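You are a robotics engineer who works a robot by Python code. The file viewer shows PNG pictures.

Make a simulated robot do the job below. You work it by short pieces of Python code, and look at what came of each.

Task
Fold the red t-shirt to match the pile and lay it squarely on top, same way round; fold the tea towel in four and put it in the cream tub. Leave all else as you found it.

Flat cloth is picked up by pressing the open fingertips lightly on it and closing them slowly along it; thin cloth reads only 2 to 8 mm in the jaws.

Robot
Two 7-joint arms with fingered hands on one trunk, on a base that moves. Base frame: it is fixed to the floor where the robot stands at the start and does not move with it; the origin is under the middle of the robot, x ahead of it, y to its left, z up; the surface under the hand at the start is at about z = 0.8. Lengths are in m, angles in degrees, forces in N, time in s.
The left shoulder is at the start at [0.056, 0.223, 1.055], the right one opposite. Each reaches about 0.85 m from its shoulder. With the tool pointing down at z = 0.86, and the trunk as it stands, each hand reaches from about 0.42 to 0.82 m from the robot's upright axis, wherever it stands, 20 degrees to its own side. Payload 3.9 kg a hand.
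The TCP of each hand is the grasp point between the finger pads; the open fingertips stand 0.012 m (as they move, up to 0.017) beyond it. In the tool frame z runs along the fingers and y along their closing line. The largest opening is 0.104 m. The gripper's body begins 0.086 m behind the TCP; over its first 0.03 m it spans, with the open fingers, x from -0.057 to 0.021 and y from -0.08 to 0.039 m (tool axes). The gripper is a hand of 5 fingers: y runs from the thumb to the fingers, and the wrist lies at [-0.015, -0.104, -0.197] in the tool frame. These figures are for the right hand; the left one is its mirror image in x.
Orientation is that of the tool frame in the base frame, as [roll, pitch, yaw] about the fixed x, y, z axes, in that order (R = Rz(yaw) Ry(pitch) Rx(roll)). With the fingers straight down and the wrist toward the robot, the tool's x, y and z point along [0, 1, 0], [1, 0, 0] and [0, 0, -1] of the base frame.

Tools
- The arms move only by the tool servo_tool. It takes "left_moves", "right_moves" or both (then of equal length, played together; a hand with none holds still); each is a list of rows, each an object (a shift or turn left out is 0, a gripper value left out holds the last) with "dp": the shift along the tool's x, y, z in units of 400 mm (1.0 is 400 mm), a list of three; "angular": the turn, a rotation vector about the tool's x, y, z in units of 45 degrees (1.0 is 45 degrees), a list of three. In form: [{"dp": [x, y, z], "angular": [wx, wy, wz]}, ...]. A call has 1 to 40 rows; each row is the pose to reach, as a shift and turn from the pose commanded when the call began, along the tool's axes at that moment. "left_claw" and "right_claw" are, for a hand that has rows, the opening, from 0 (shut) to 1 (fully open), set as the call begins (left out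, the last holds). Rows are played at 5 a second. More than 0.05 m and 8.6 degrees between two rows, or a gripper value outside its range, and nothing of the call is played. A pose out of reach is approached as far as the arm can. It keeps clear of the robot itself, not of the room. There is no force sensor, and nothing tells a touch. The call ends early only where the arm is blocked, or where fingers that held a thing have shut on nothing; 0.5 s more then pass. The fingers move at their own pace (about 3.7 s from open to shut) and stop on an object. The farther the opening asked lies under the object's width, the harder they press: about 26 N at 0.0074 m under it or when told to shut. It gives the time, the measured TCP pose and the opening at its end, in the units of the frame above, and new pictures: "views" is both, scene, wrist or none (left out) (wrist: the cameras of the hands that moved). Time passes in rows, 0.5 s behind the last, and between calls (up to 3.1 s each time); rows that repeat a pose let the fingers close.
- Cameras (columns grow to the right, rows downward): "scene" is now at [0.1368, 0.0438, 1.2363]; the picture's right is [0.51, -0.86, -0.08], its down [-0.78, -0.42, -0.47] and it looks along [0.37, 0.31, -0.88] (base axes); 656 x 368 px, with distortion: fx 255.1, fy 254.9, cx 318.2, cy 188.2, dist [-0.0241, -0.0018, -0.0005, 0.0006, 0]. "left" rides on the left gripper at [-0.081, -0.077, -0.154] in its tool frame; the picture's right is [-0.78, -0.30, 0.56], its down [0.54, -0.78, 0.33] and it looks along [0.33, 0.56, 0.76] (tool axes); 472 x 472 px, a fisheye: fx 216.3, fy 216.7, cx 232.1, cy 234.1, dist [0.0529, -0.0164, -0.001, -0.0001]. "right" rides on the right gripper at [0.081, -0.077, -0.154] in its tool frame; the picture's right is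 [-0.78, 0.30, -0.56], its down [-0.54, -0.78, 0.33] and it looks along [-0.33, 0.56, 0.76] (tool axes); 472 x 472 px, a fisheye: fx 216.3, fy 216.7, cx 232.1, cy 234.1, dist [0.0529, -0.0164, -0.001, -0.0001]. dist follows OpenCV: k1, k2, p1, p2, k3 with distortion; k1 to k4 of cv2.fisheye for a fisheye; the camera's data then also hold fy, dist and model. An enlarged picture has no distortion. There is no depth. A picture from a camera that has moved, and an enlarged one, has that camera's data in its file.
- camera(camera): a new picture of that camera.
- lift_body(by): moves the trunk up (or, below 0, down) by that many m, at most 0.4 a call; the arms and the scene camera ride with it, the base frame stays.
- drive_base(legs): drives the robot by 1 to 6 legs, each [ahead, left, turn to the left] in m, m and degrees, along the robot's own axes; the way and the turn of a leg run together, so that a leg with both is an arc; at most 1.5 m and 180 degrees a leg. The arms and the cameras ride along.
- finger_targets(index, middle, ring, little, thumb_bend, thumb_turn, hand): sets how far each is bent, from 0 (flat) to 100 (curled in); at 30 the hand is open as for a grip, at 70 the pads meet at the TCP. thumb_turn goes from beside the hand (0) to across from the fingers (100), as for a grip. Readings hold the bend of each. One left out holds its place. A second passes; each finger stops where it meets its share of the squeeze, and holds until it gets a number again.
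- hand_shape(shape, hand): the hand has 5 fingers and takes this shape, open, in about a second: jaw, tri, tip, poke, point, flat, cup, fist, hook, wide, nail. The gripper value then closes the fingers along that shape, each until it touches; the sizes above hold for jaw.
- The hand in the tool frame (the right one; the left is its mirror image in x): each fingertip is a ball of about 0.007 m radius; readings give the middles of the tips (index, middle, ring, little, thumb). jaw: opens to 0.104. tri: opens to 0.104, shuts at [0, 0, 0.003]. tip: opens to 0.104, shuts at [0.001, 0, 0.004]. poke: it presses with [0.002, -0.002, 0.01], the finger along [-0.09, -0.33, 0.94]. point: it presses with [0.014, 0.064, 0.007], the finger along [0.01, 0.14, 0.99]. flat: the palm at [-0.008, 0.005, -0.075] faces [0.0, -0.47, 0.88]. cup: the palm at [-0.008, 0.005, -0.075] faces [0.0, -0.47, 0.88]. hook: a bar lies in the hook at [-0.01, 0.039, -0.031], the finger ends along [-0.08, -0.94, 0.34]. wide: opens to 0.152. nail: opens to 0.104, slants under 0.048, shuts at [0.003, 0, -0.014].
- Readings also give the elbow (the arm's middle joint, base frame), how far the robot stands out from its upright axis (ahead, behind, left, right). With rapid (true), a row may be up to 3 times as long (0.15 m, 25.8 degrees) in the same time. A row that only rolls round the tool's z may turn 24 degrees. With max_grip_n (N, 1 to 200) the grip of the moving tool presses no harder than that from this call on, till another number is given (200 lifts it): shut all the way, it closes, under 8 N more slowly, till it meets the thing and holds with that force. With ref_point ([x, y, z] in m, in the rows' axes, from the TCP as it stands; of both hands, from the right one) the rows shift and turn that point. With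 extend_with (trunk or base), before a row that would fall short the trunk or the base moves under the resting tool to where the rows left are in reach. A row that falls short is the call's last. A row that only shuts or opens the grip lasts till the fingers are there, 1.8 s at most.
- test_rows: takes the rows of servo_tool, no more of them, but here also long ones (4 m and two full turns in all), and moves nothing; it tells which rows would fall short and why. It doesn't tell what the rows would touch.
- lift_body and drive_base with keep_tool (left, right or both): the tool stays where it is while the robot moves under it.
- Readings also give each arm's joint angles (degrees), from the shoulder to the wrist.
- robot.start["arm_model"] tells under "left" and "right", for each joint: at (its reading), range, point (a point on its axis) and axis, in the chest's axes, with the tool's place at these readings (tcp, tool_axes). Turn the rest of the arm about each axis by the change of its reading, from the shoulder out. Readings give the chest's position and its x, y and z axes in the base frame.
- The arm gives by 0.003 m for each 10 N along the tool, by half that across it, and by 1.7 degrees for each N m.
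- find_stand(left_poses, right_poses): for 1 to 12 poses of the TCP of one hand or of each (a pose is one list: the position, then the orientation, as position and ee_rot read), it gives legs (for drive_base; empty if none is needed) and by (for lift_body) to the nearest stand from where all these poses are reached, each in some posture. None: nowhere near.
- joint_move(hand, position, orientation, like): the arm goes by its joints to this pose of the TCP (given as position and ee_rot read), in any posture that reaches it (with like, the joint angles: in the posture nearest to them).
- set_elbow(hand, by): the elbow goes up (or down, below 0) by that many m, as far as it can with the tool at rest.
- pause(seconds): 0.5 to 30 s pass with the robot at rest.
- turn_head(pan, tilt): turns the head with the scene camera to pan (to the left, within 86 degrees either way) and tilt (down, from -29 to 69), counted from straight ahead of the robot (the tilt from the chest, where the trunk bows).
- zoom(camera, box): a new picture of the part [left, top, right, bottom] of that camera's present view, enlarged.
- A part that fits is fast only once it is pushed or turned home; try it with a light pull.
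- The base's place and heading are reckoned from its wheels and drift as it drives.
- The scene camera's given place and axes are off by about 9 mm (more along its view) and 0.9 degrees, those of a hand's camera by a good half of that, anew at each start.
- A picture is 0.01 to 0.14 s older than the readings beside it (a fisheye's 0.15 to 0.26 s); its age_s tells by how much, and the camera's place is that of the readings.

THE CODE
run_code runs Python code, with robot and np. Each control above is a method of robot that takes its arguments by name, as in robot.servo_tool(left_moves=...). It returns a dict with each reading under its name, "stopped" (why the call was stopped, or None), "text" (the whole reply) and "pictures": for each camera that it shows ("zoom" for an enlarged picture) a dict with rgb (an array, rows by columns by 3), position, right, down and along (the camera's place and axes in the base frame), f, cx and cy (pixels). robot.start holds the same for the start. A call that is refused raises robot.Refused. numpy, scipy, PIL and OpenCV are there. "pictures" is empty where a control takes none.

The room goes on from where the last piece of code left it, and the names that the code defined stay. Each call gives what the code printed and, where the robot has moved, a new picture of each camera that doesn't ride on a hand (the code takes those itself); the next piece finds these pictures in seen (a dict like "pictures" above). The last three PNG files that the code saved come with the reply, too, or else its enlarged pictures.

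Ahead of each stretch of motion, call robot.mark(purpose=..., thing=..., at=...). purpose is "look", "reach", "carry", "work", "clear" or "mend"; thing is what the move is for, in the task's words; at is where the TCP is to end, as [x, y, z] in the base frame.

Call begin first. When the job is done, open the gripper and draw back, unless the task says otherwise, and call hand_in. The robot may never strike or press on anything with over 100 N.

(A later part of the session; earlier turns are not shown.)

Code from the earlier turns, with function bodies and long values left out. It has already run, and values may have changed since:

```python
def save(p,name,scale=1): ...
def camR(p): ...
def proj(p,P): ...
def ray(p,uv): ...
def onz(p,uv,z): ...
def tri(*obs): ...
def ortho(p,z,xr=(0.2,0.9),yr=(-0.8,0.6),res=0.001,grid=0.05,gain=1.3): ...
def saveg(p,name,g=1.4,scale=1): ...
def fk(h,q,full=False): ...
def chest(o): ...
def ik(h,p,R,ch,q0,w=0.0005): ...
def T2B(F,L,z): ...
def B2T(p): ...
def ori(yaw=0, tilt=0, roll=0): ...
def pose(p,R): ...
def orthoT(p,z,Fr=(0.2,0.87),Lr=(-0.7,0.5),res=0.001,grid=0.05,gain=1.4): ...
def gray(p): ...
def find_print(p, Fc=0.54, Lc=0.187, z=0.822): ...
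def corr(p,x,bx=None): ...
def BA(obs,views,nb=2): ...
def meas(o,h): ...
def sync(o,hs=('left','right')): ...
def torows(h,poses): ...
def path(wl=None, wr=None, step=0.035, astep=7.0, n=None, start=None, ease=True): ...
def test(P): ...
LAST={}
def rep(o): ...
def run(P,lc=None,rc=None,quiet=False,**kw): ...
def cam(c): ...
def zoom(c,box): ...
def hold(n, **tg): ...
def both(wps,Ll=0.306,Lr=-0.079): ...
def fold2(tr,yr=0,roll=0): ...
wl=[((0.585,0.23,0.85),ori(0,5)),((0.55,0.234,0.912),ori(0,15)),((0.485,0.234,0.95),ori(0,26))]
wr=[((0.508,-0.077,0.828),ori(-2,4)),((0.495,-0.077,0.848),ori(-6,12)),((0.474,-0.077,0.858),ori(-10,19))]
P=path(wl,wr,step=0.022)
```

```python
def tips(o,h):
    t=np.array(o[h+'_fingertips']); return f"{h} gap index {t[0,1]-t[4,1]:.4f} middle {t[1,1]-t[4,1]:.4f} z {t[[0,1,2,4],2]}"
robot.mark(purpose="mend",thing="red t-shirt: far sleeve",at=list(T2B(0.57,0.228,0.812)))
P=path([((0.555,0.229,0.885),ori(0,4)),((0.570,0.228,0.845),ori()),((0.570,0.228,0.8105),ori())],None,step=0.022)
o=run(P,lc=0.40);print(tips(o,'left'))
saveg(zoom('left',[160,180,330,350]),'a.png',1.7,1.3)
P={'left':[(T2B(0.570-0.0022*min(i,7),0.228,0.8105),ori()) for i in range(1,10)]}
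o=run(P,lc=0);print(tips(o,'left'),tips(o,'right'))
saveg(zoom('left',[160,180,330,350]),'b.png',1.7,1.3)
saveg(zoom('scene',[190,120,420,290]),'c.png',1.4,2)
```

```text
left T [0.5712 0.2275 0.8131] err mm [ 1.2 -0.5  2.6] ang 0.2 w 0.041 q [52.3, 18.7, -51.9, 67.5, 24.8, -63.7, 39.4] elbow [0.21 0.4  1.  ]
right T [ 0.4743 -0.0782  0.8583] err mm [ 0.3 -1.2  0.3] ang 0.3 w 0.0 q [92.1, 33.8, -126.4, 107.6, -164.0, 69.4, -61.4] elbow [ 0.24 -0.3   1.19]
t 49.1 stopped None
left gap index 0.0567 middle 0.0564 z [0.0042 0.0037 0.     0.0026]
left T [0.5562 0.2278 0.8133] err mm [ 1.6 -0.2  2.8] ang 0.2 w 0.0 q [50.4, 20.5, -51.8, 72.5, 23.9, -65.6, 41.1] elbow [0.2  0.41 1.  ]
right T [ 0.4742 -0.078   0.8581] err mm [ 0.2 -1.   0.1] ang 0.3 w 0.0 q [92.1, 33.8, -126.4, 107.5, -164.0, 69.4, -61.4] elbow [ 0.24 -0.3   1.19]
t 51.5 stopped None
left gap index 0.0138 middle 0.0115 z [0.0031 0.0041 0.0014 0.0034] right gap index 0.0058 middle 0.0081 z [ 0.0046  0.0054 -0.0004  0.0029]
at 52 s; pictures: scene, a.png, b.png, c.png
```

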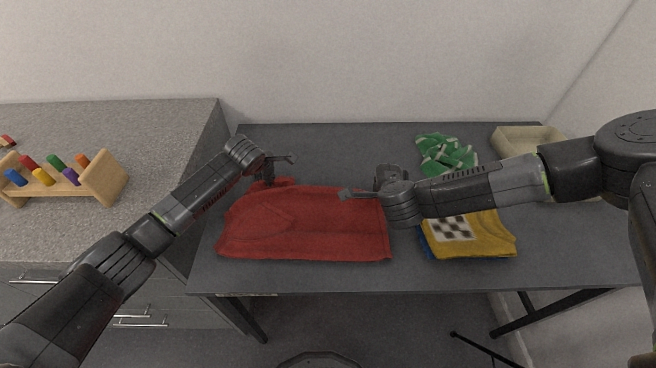

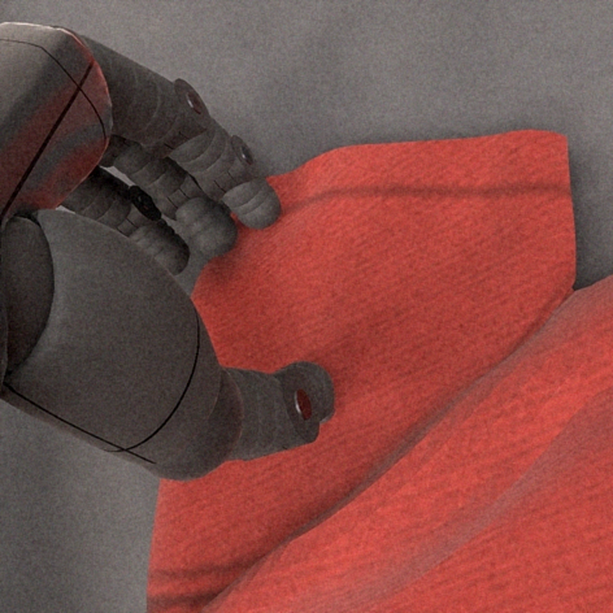

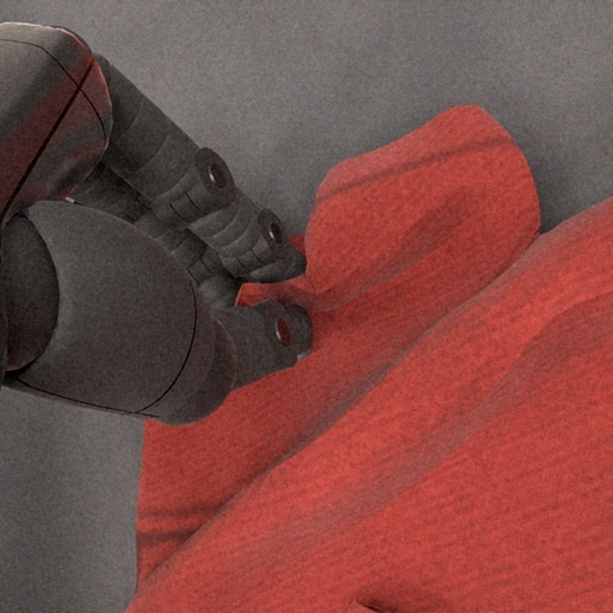

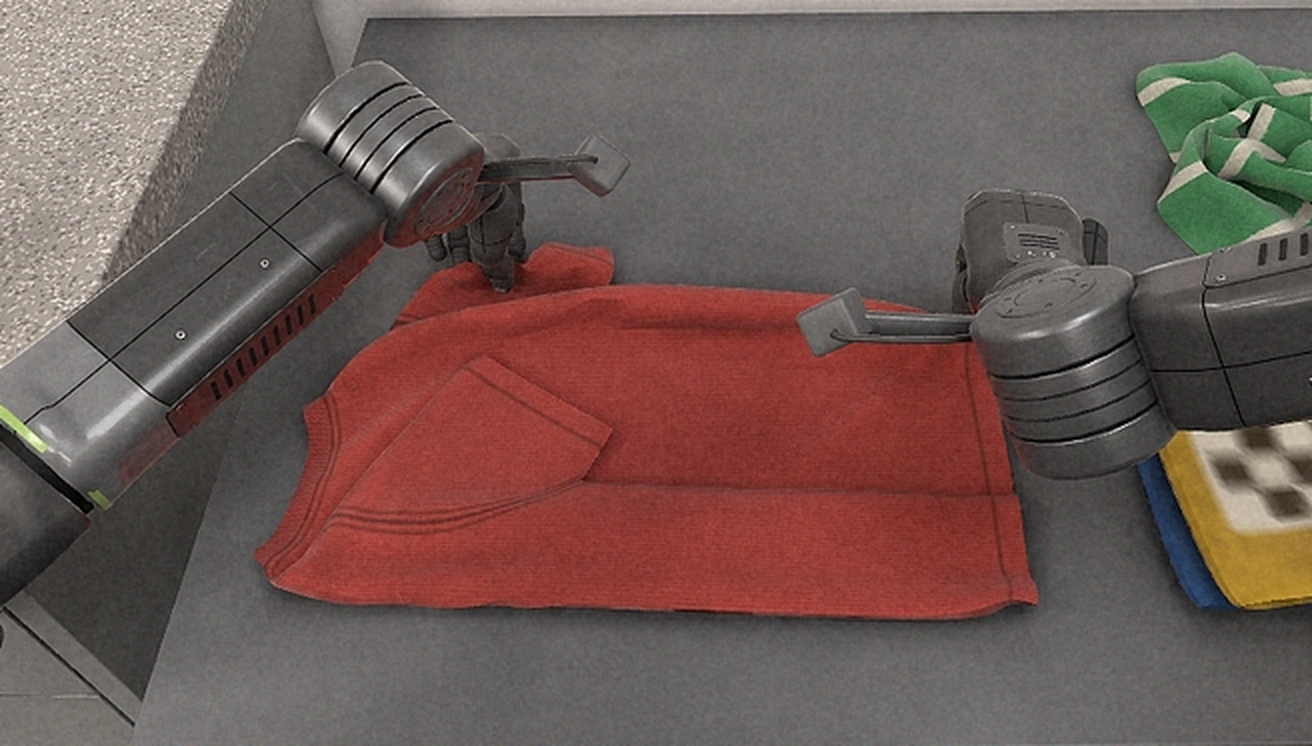

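```python
robot.mark(purpose="work",thing="red t-shirt: fold second side",at=list(T2B(0.375,0.234,0.84)))
wl=[((0.558,0.23,0.85),ori(0,5)),((0.535,0.234,0.905),ori(0,15)),((0.485,0.236,0.935),ori(0,26))]
o=run(path(wl,None,step=0.02));print(tips(o,'left'),tips(o,'right'))
saveg(cam('left'),'a.png',1.5,1.6);saveg(cam('right'),'b.png',1.5,1.6)
saveg(zoom('scene',[190,120,420,290]),'c.png',1.4,2)
```

```text
left T [0.485  0.2358 0.9357] err mm [-0.  -0.2  0.7] ang 0.2 w 0.0 q [39.1, 34.9, -49.2, 114.4, 0.7, -72.3, 57.5] elbow [0.14 0.49 0.98]
right T [ 0.4745 -0.0778  0.8581] err mm [ 0.5 -0.8  0.1] ang 0.3 w 0.0 q [92.1, 33.7, -126.4, 107.4, -164.0, 69.3, -61.4] elbow [ 0.24 -0.3   1.19]
t 54.3 stopped None
left gap index 0.0122 middle 0.0105 z [0.0031 0.0048 0.0014 0.002 ] right gap index 0.0059 middle 0.0082 z [ 0.0046  0.0054 -0.0004  0.0029]
at 55 s; pictures: scene, a.png, b.png, c.png
```

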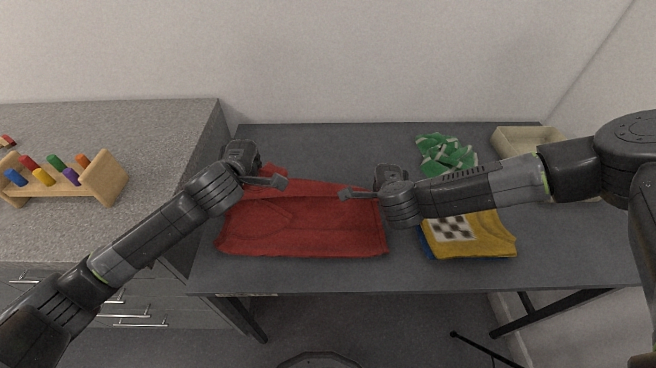

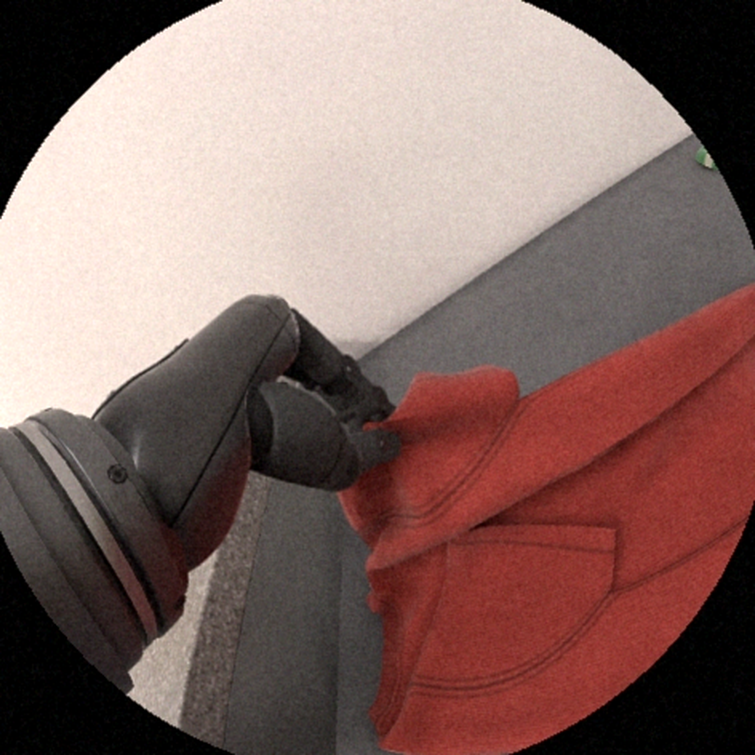

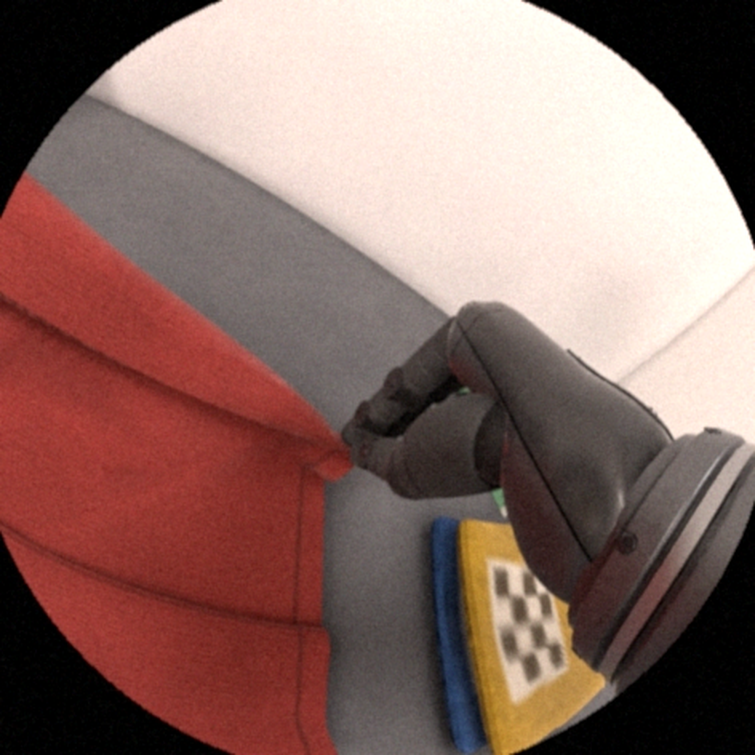

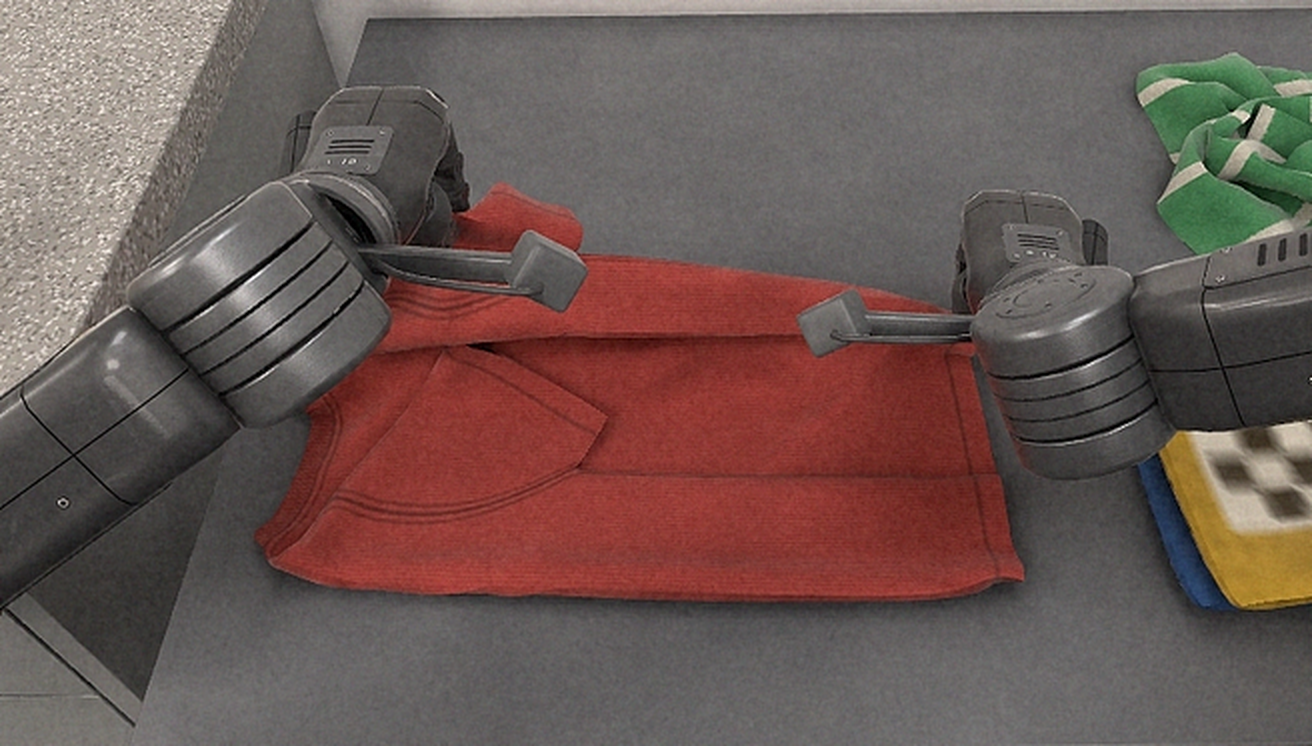

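```python
wl=[((0.465,0.238,0.96),ori(0,30)),((0.43,0.24,0.96),ori(0,33))]
wr=[((0.468,-0.079,0.868),ori(-11,20)),((0.455,-0.08,0.868),ori(-12,21))]
P=path(wl,wr,step=0.016);print(test(P).split('\n')[0])
o=run(P);print(tips(o,'left'),tips(o,'right'))
saveg(cam('left'),'a.png',1.5,1.6);saveg(cam('right'),'b.png',1.5,1.6)
saveg(zoom('scene',[190,120,420,290]),'c.png',1.4,2)
```

```text
every row is in reach
left T [0.4299 0.2396 0.9612] err mm [-0.1 -0.4  1.2] ang 0.4 w 0.0 q [33.0, 39.8, -49.9, 128.5, -9.1, -76.4, 62.0] elbow [0.1  0.51 0.98]
right T [ 0.4553 -0.0807  0.8684] err mm [ 0.3 -0.7  0.4] ang 0.3 w 0.0 q [96.7, 31.6, -132.5, 112.6, -163.9, 74.7, -54.0] elbow [ 0.24 -0.29  1.21]
t 57.1 stopped None
left gap index 0.0122 middle 0.0105 z [0.0031 0.0048 0.0014 0.002 ] right gap index 0.0059 middle 0.0082 z [ 0.0046  0.0054 -0.0004  0.0029]
at 57 s; pictures: scene, a.png, b.png, c.png
```

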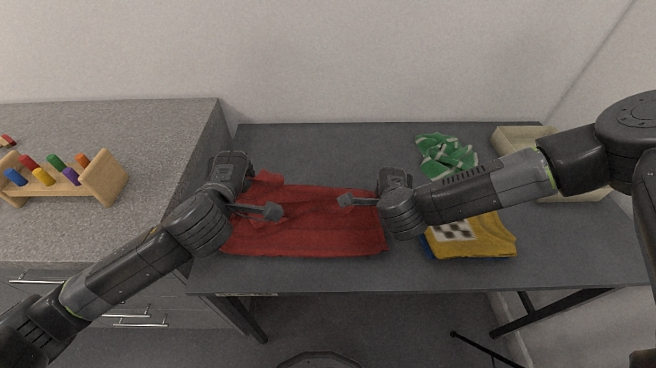

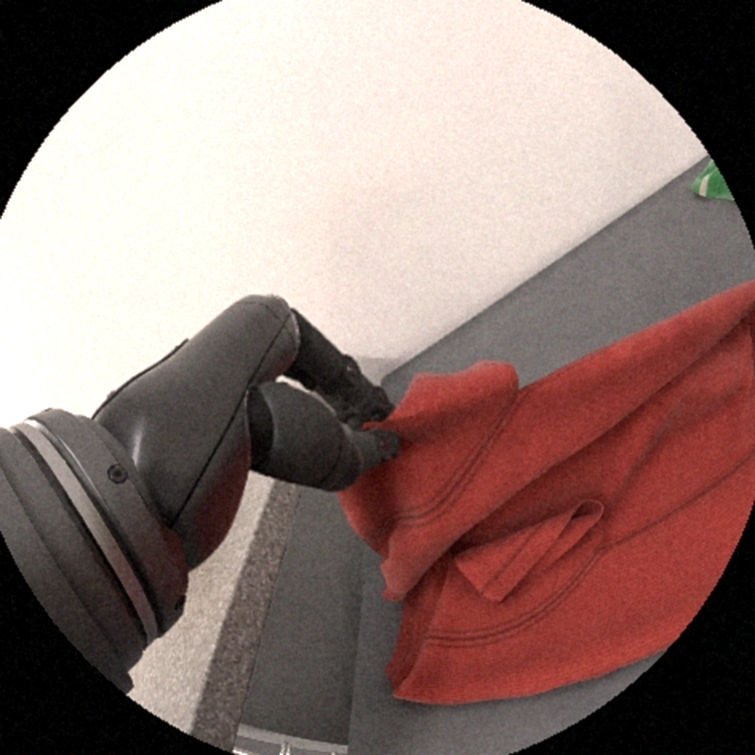

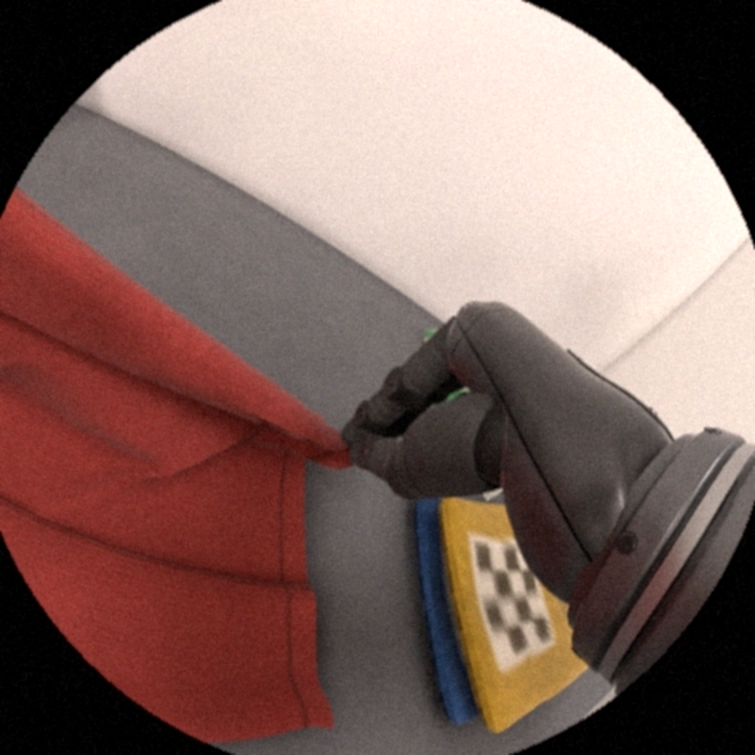

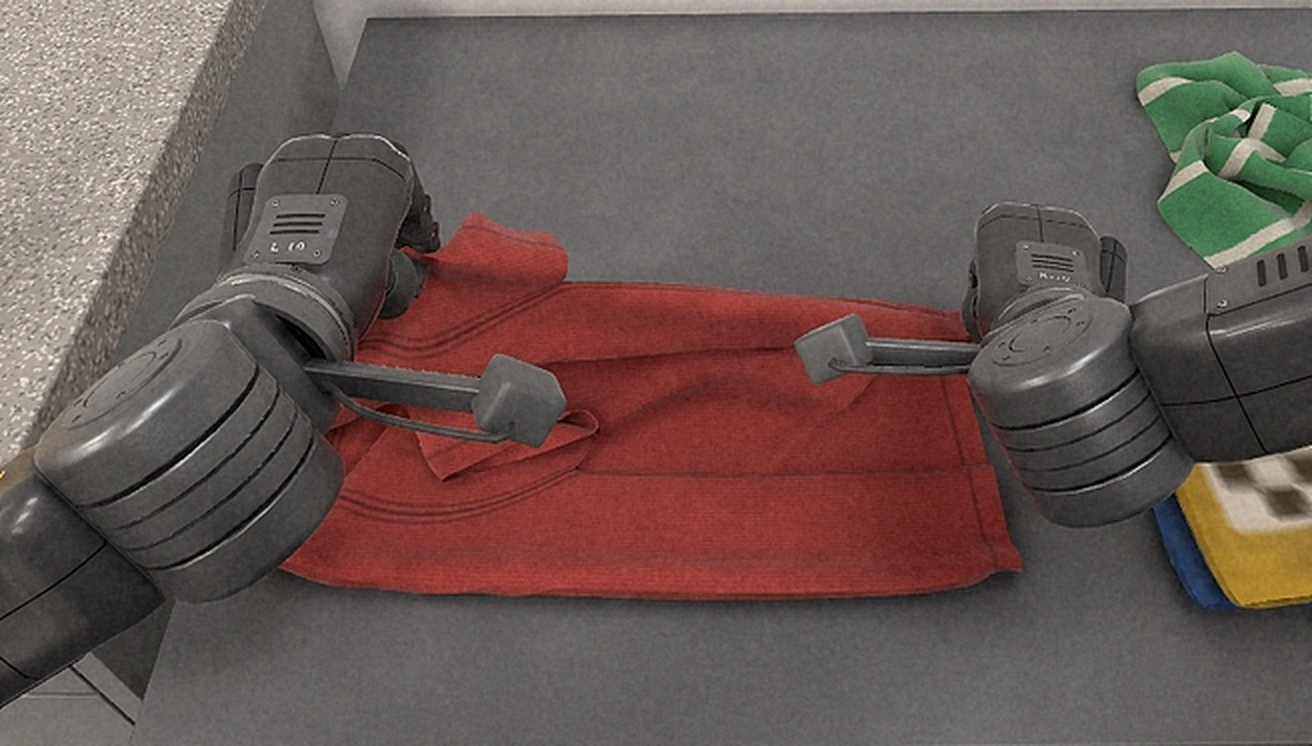

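```python
ZL=zoom('left',[200,170,472,460]);ZR=zoom('right',[0,100,260,460]);ZS=zoom('scene',[230,160,400,265])
saveg(ZL,'a.png',1.6,2.2);saveg(ZR,'b.png',1.6,2.2);saveg(ZS,'c.png',1.6,2)
print(ZL['rgb'].shape,ZR['rgb'].shape,ZS['rgb'].shape)
```

```text
(472, 472, 3) (472, 472, 3) (373, 656, 3)
at 57 s; pictures: a.png, b.png, c.png
```

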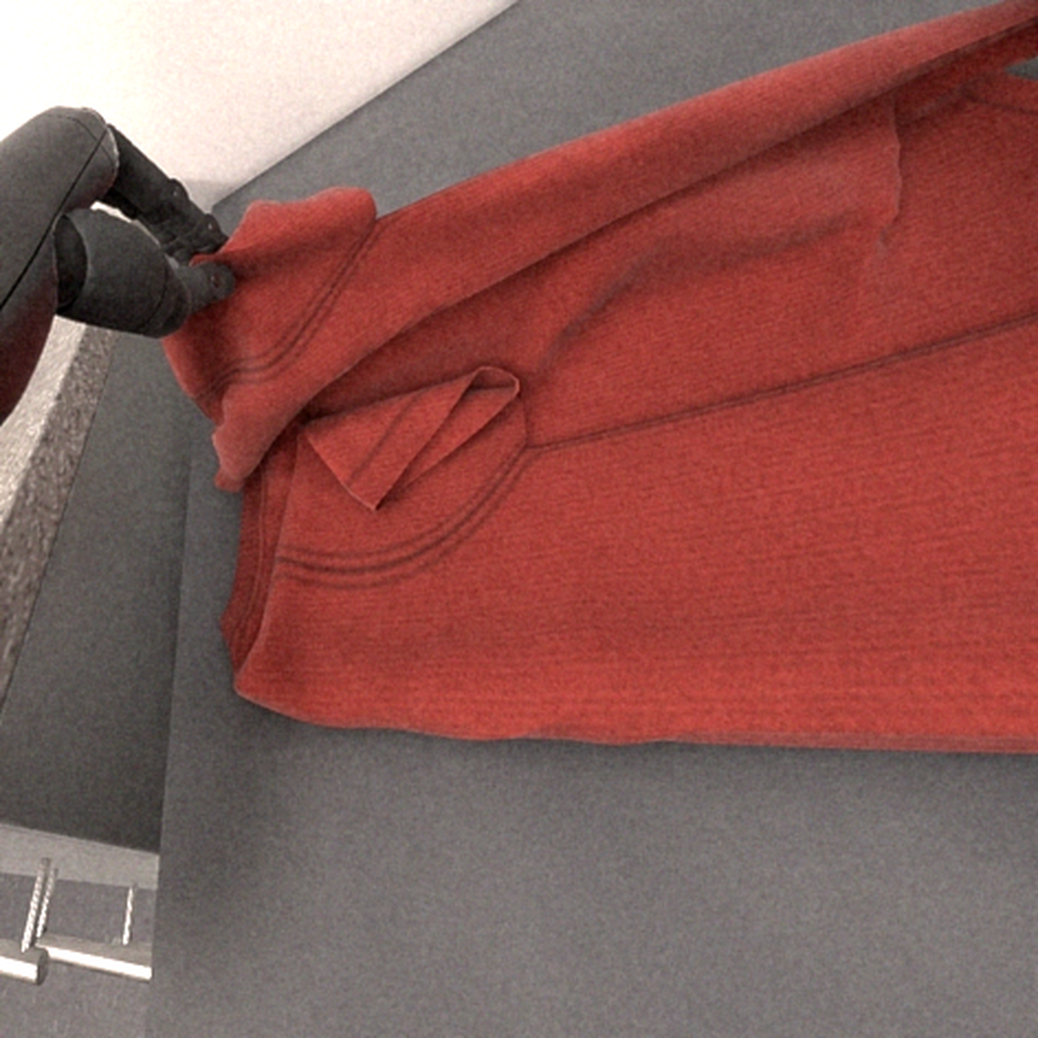

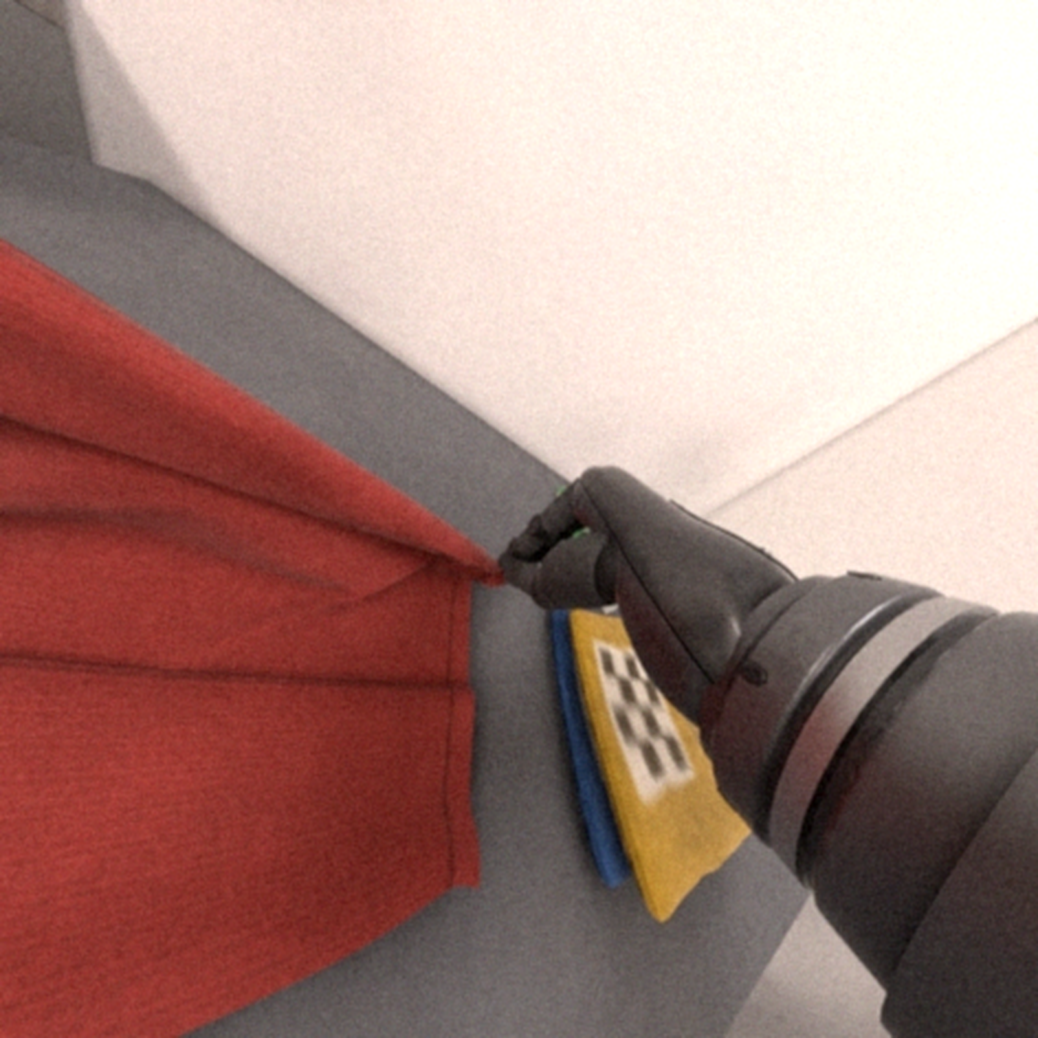

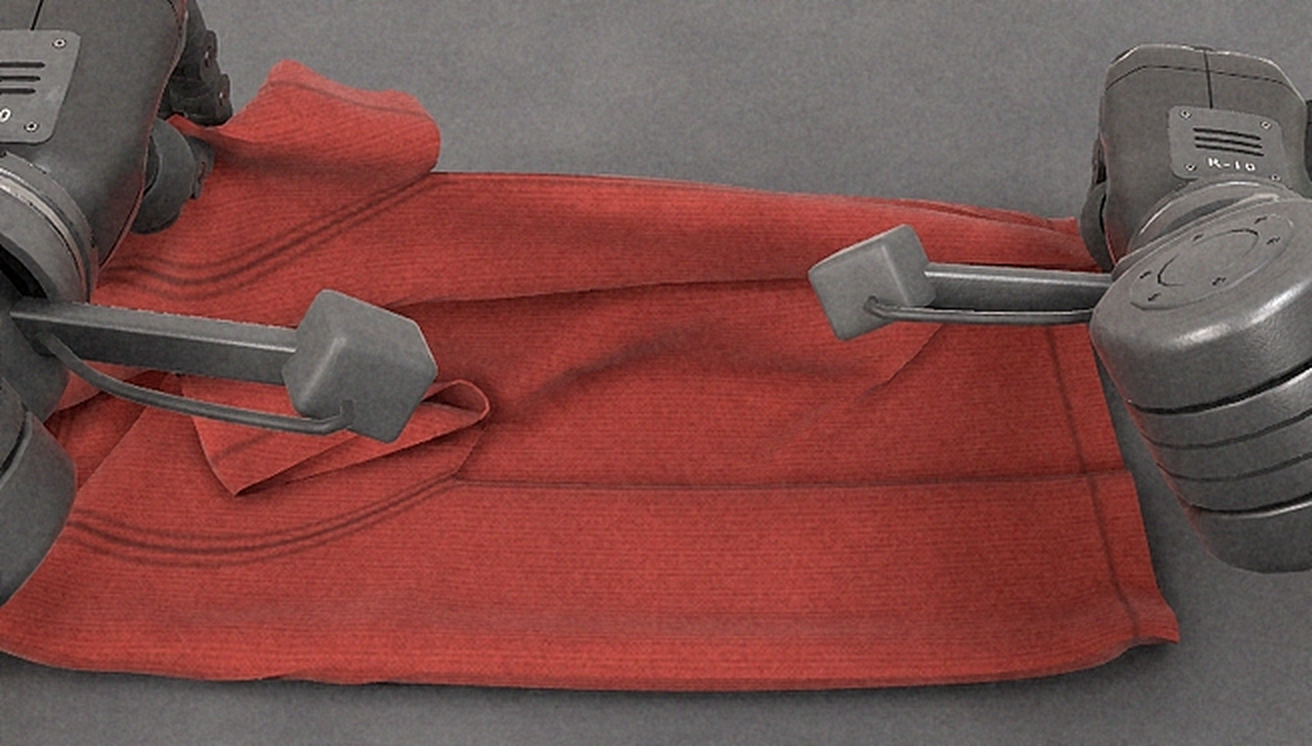

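```python
def triT(*obs):
    X,r=tri(*obs);return B2T(X).round(3),r
def a_(u,s): return (np.array(u)+.5)/s-.5
print('armpit moving',triT((ZL,a_((380,219),2.2)),(ZS,a_((432,173),2))))
print('armpit first',triT((ZL,a_((527,447),2.2)),(ZS,a_((455,478),2))))
print('tip first',triT((ZL,a_((376,511),2.2)),(ZS,a_((237,496),2))))
print('tip moving',triT((ZL,a_((255,200),2.2)),(ZS,a_((285,60),2))))
print('flap hem',triT((ZR,a_((474,688),2.2)),(ZS,a_((1131,470),2))))
print('near hem',triT((ZR,a_((481,886),2.2)),(ZS,a_((1180,641),2))))
def curvematch(pa,ua,pb,ub):
    ub=np.array(ub,float);t=np.linspace(0,len(ub)-1,200);U=np.stack([np.interp(t,range(len(ub)),ub[:,i]) for i in (0,1)],1)
    for u in ua:
        c=[tri((pa,u),(pb,v)) for v in U]; i=np.argmin([r[1][0] for r in c]); print(B2T(c[i][0]).round(3),c[i][1][0])
print('bulge');curvematch(ZS,[a_(u,2) for u in [(390,305),(550,293),(700,283),(800,279)]],ZL,[a_(u,2.2) for u in [(255,470),(305,405),(400,335),(520,272),(650,205),(800,135),(900,85),(1030,25)]])
print('edge');curvematch(ZS,[a_(u,2) for u in [(550,176),(700,186),(900,203)]],ZL,[a_(u,2.2) for u in [(380,219),(520,160),(700,97),(850,45),(1010,0)]])
orthoT(ZS,0.81,Fr=(0.25,0.60),Lr=(-0.15,0.40),res=0.0005).save('a.png')
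orthoT(cam('left'),0.81,Fr=(0.25,0.60),Lr=(-0.15,0.40),res=0.0005).save('b.png')
```

```text
armpit moving (array([0.439, 0.163, 0.93 ]), array([0., 0.]))
armpit first (array([0.399, 0.167, 0.802]), array([0.0007, 0.0007]))
tip first (array([0.381, 0.241, 0.824]), array([0.0002, 0.0002]))
tip moving (array([0.462, 0.209, 0.962]), array([0.0004, 0.0004]))
flap hem (array([ 0.391, -0.084,  0.813]), array([0.0005, 0.0005]))
near hem (array([ 0.316, -0.085,  0.825]), array([0.0002, 0.0002]))
bulge
[0.46  0.192 0.832] 0.0004
[0.443 0.129 0.858] 0.0
[0.198 0.08  1.177] 0.0
[0.177 0.069 1.204] 0.0
edge
[0.447 0.125 0.919] 0.0001
[0.453 0.073 0.904] 0.0001
[ 0.468 -0.001  0.876] 0.0001
at 57 s; pictures: a.png, b.png
```

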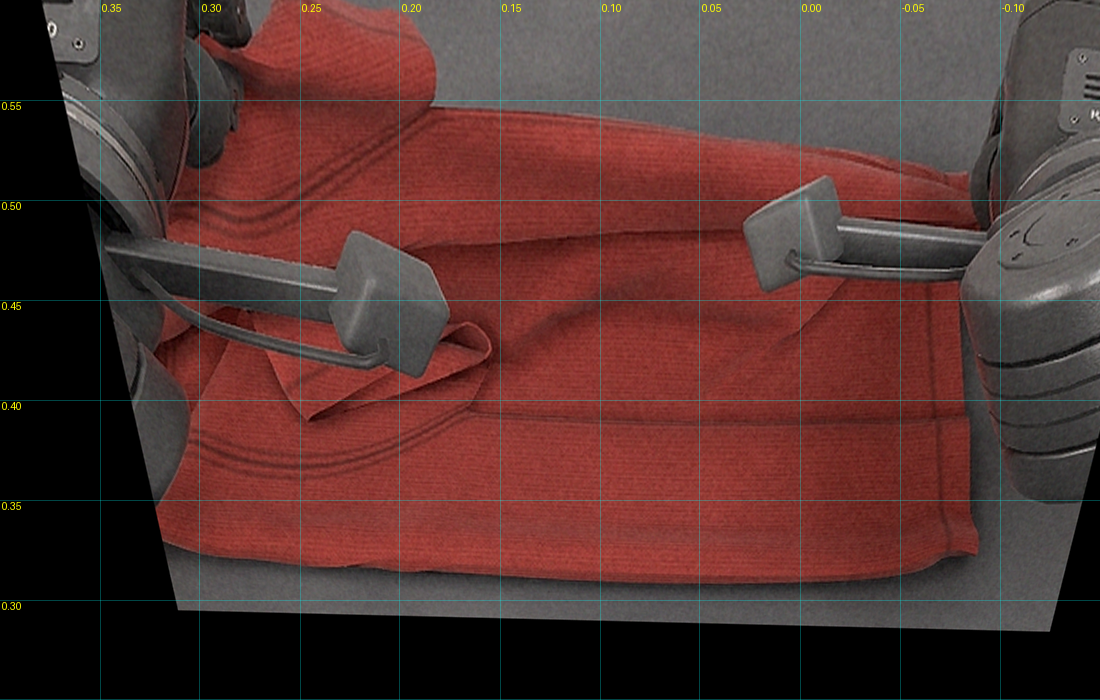

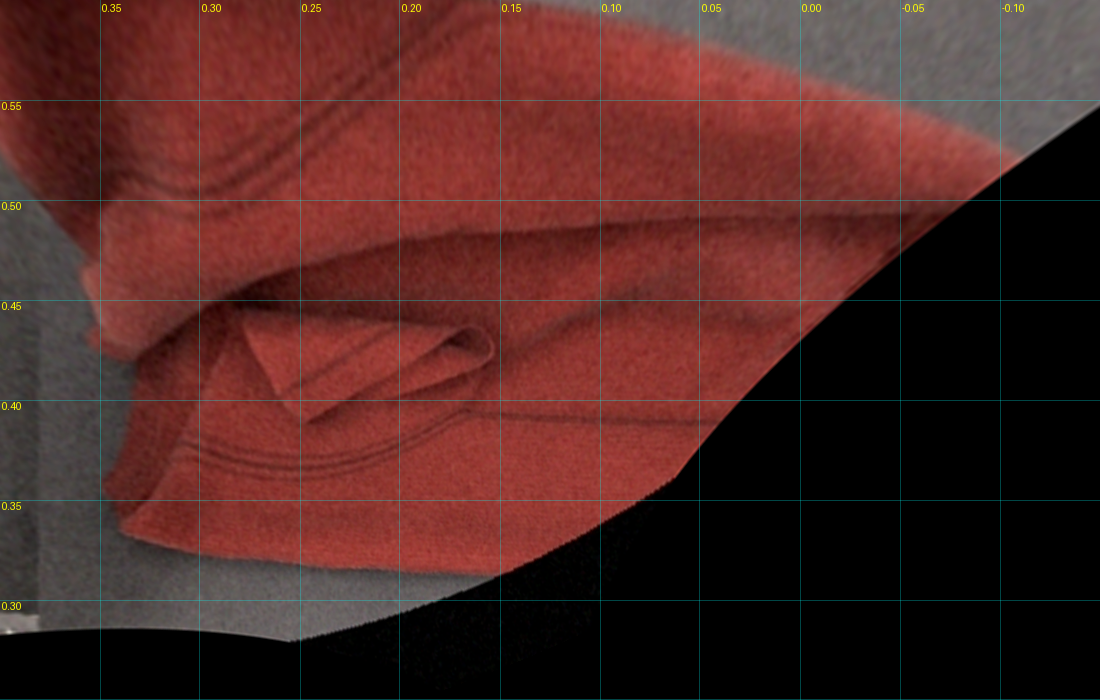

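```python
wl=[((0.49,0.236,0.928),ori(0,30)),((0.475,0.236,0.912),ori(0,32)),((0.43,0.236,0.89),ori(0,35)),((0.39,0.236,0.85),ori(0,35))]
wr=[((0.485,-0.071,0.85),ori(-11,20)),((0.478,-0.071,0.845),ori(-12,21)),((0.463,-0.071,0.84),ori(-12,22)),((0.45,-0.072,0.832),ori(-12,22))]
P=path(wl,wr,step=0.016);print(test(P).split('\n')[0])
o=run(P);print(tips(o,'left'),tips(o,'right'))
saveg(cam('left'),'a.png',1.5,1.6);saveg(cam('right'),'b.png',1.5,1.6)
orthoT(zoom('scene',[200,150,410,280]),0.815,Fr=(0.25,0.60),Lr=(-0.15,0.40),res=0.0005).save('c.png')
```

```text
every row is in reach
left T [0.3894 0.236  0.8506] err mm [-0.6 -0.   0.6] ang 0.3 w 0.0 q [16.5, 40.0, -55.1, 121.7, -32.7, -64.3, 75.3] elbow [0.03 0.51 0.94]
right T [ 0.4494 -0.0727  0.8327] err mm [-0.6 -0.7  0.7] ang 0.4 w 0.0 q [98.3, 21.0, -144.5, 109.1, -164.1, 73.9, -39.3] elbow [ 0.26 -0.24  1.22]
t 61.0 stopped None
left gap index 0.0122 middle 0.0105 z [0.0031 0.0048 0.0014 0.002 ] right gap index 0.0059 middle 0.0082 z [ 0.0046  0.0054 -0.0004  0.0029]
at 61 s; pictures: scene, a.png, b.png, c.png
```

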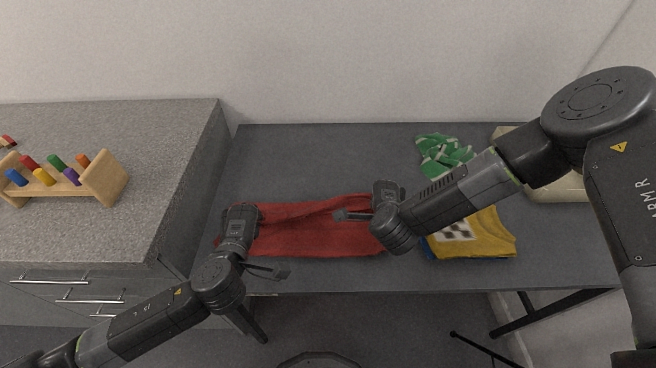

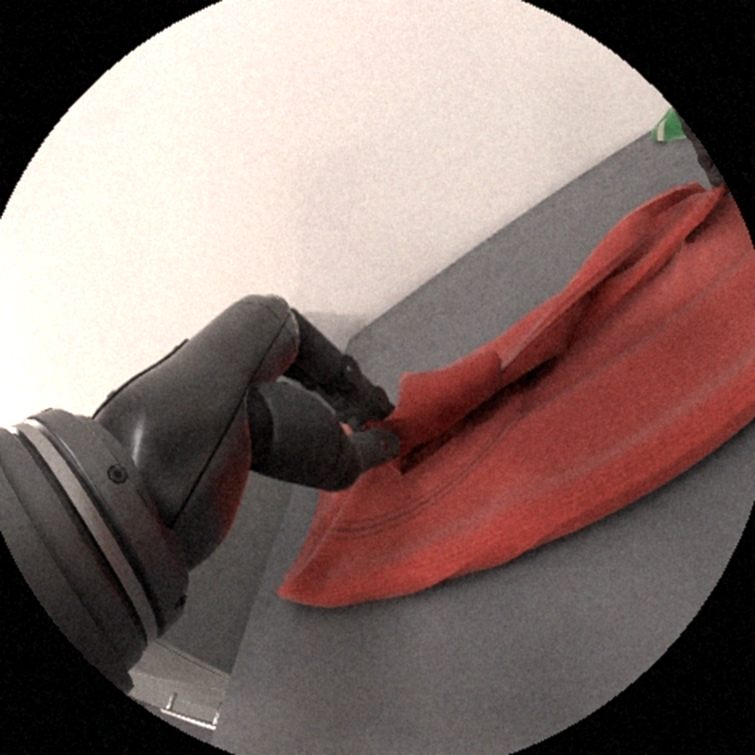

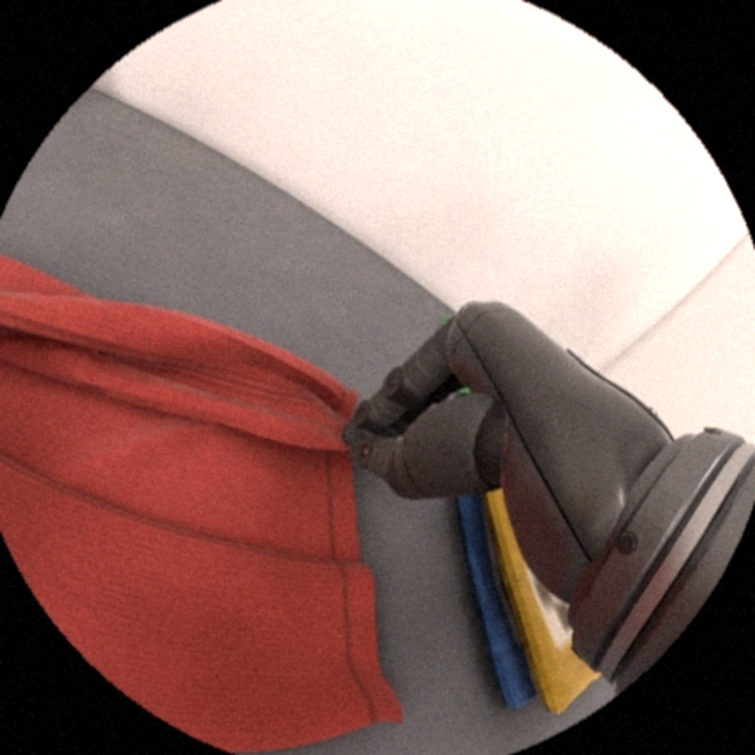

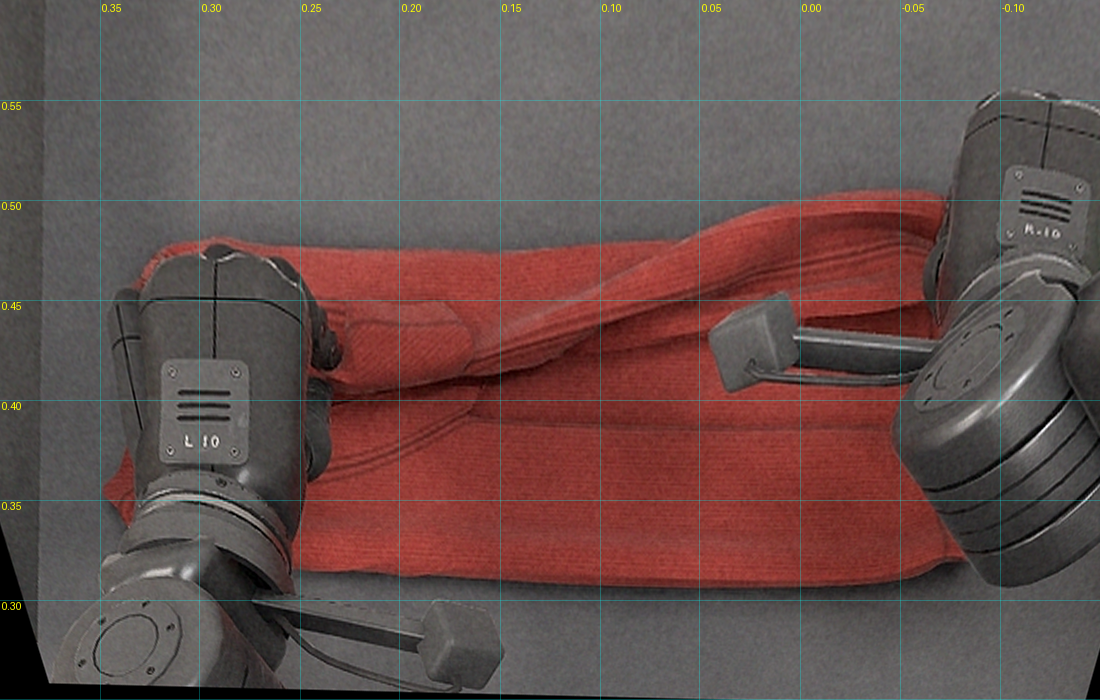

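```python
ZL=zoom('left',[200,100,472,340]);ZR=zoom('right',[40,160,260,380]);ZS=zoom('scene',[230,170,400,265])
saveg(ZL,'a.png',1.6,2.2);saveg(ZR,'b.png',1.6,2.2);saveg(ZS,'c.png',1.6,2)
```

```text
at 61 s; pictures: a.png, b.png, c.png
```

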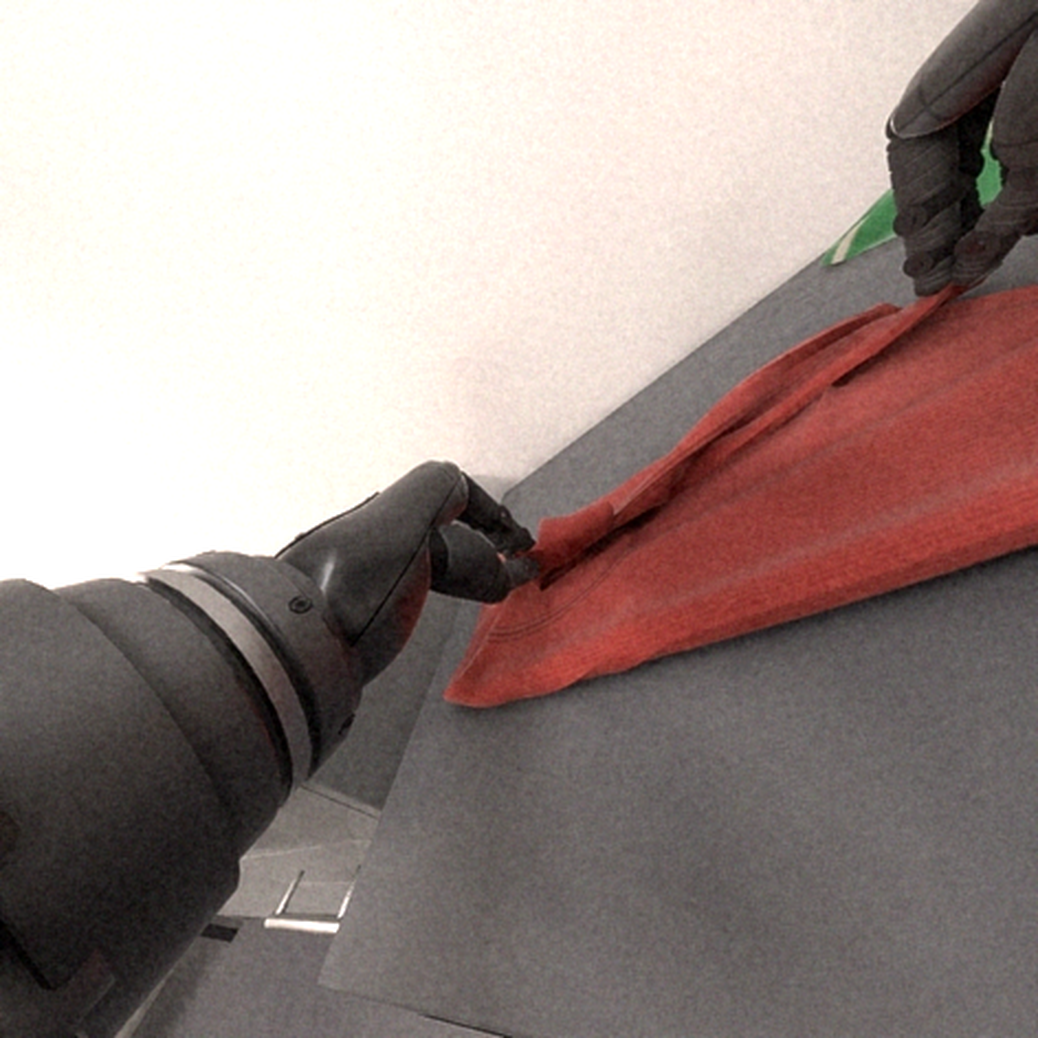

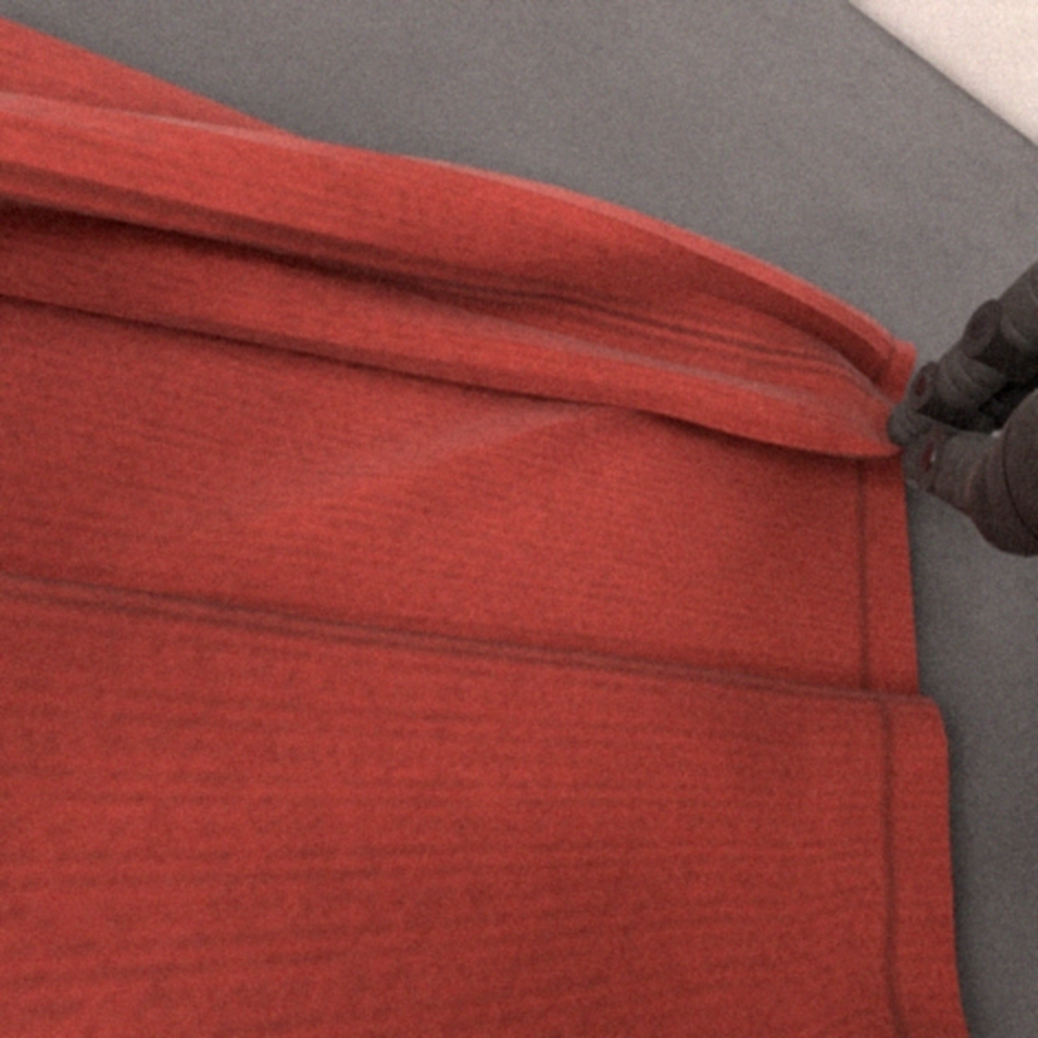

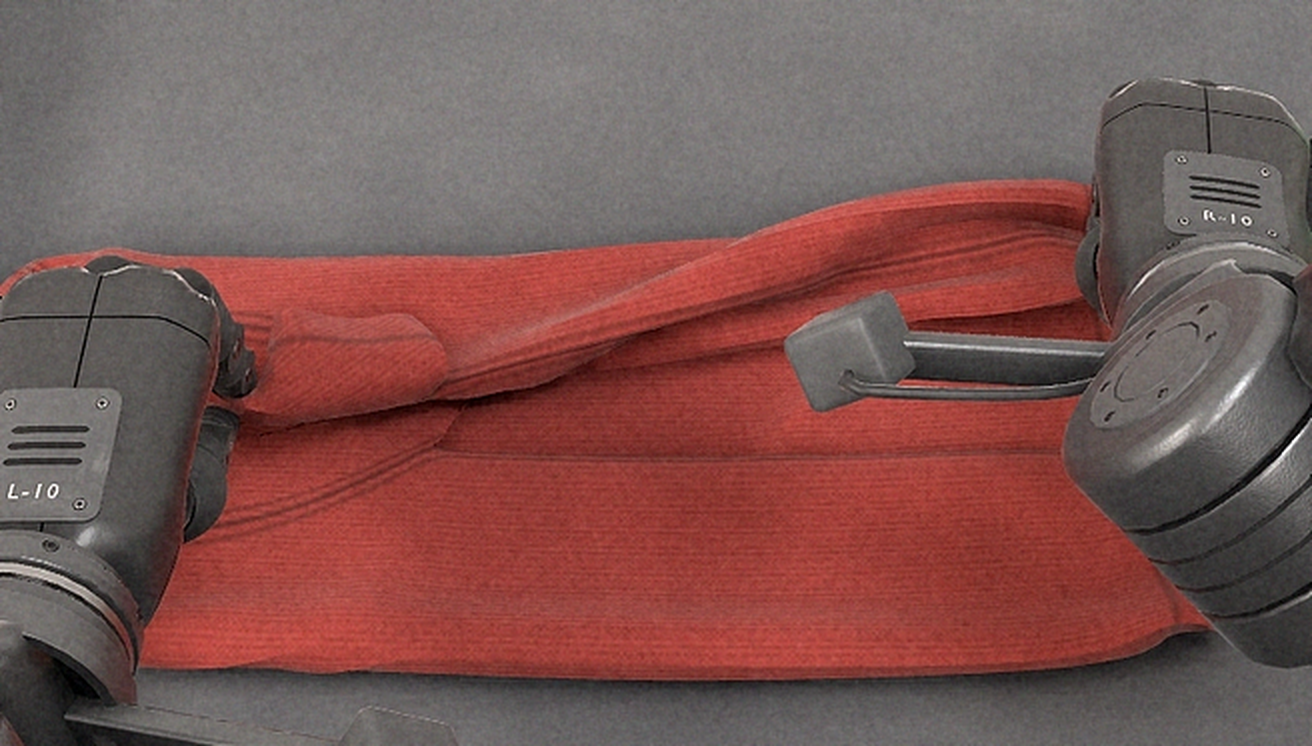

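```python
wl=[((0.40,0.236,0.853),ori(0,35)),((0.408,0.236,0.845),ori(0,35))]
wr=[((0.428,-0.075,0.84),ori(-12,16)),((0.405,-0.077,0.832),ori(-12,12))]
P=path(wl,wr,step=0.01);print(test(P).split('\n')[0])
o=run(P);print(tips(o,'left'),tips(o,'right'))
saveg(cam('left'),'a.png',1.5,1.6);saveg(cam('right'),'b.png',1.5,1.6)
orthoT(zoom('scene',[200,150,410,280]),0.815,Fr=(0.25,0.60),Lr=(-0.15,0.40),res=0.0005).save('c.png')
```

```text
every row is in reach
left T [0.4073 0.2359 0.8459] err mm [-0.7 -0.1  0.9] ang 0.3 w 0.0 q [18.4, 38.8, -54.8, 118.2, -31.5, -62.2, 75.3] elbow [0.04 0.51 0.94]
right T [ 0.4046 -0.0775  0.8328] err mm [-0.4 -0.5  0.8] ang 0.4 w 0.0 q [93.2, 33.2, -131.8, 116.4, -160.4, 74.2, -54.9] elbow [ 0.24 -0.3   1.19]
t 63.1 stopped None
left gap index 0.0122 middle 0.0105 z [0.0031 0.0048 0.0014 0.002 ] right gap index 0.0059 middle 0.0082 z [ 0.0046  0.0054 -0.0004  0.0029]
at 63 s; pictures: scene, a.png, b.png, c.png
```

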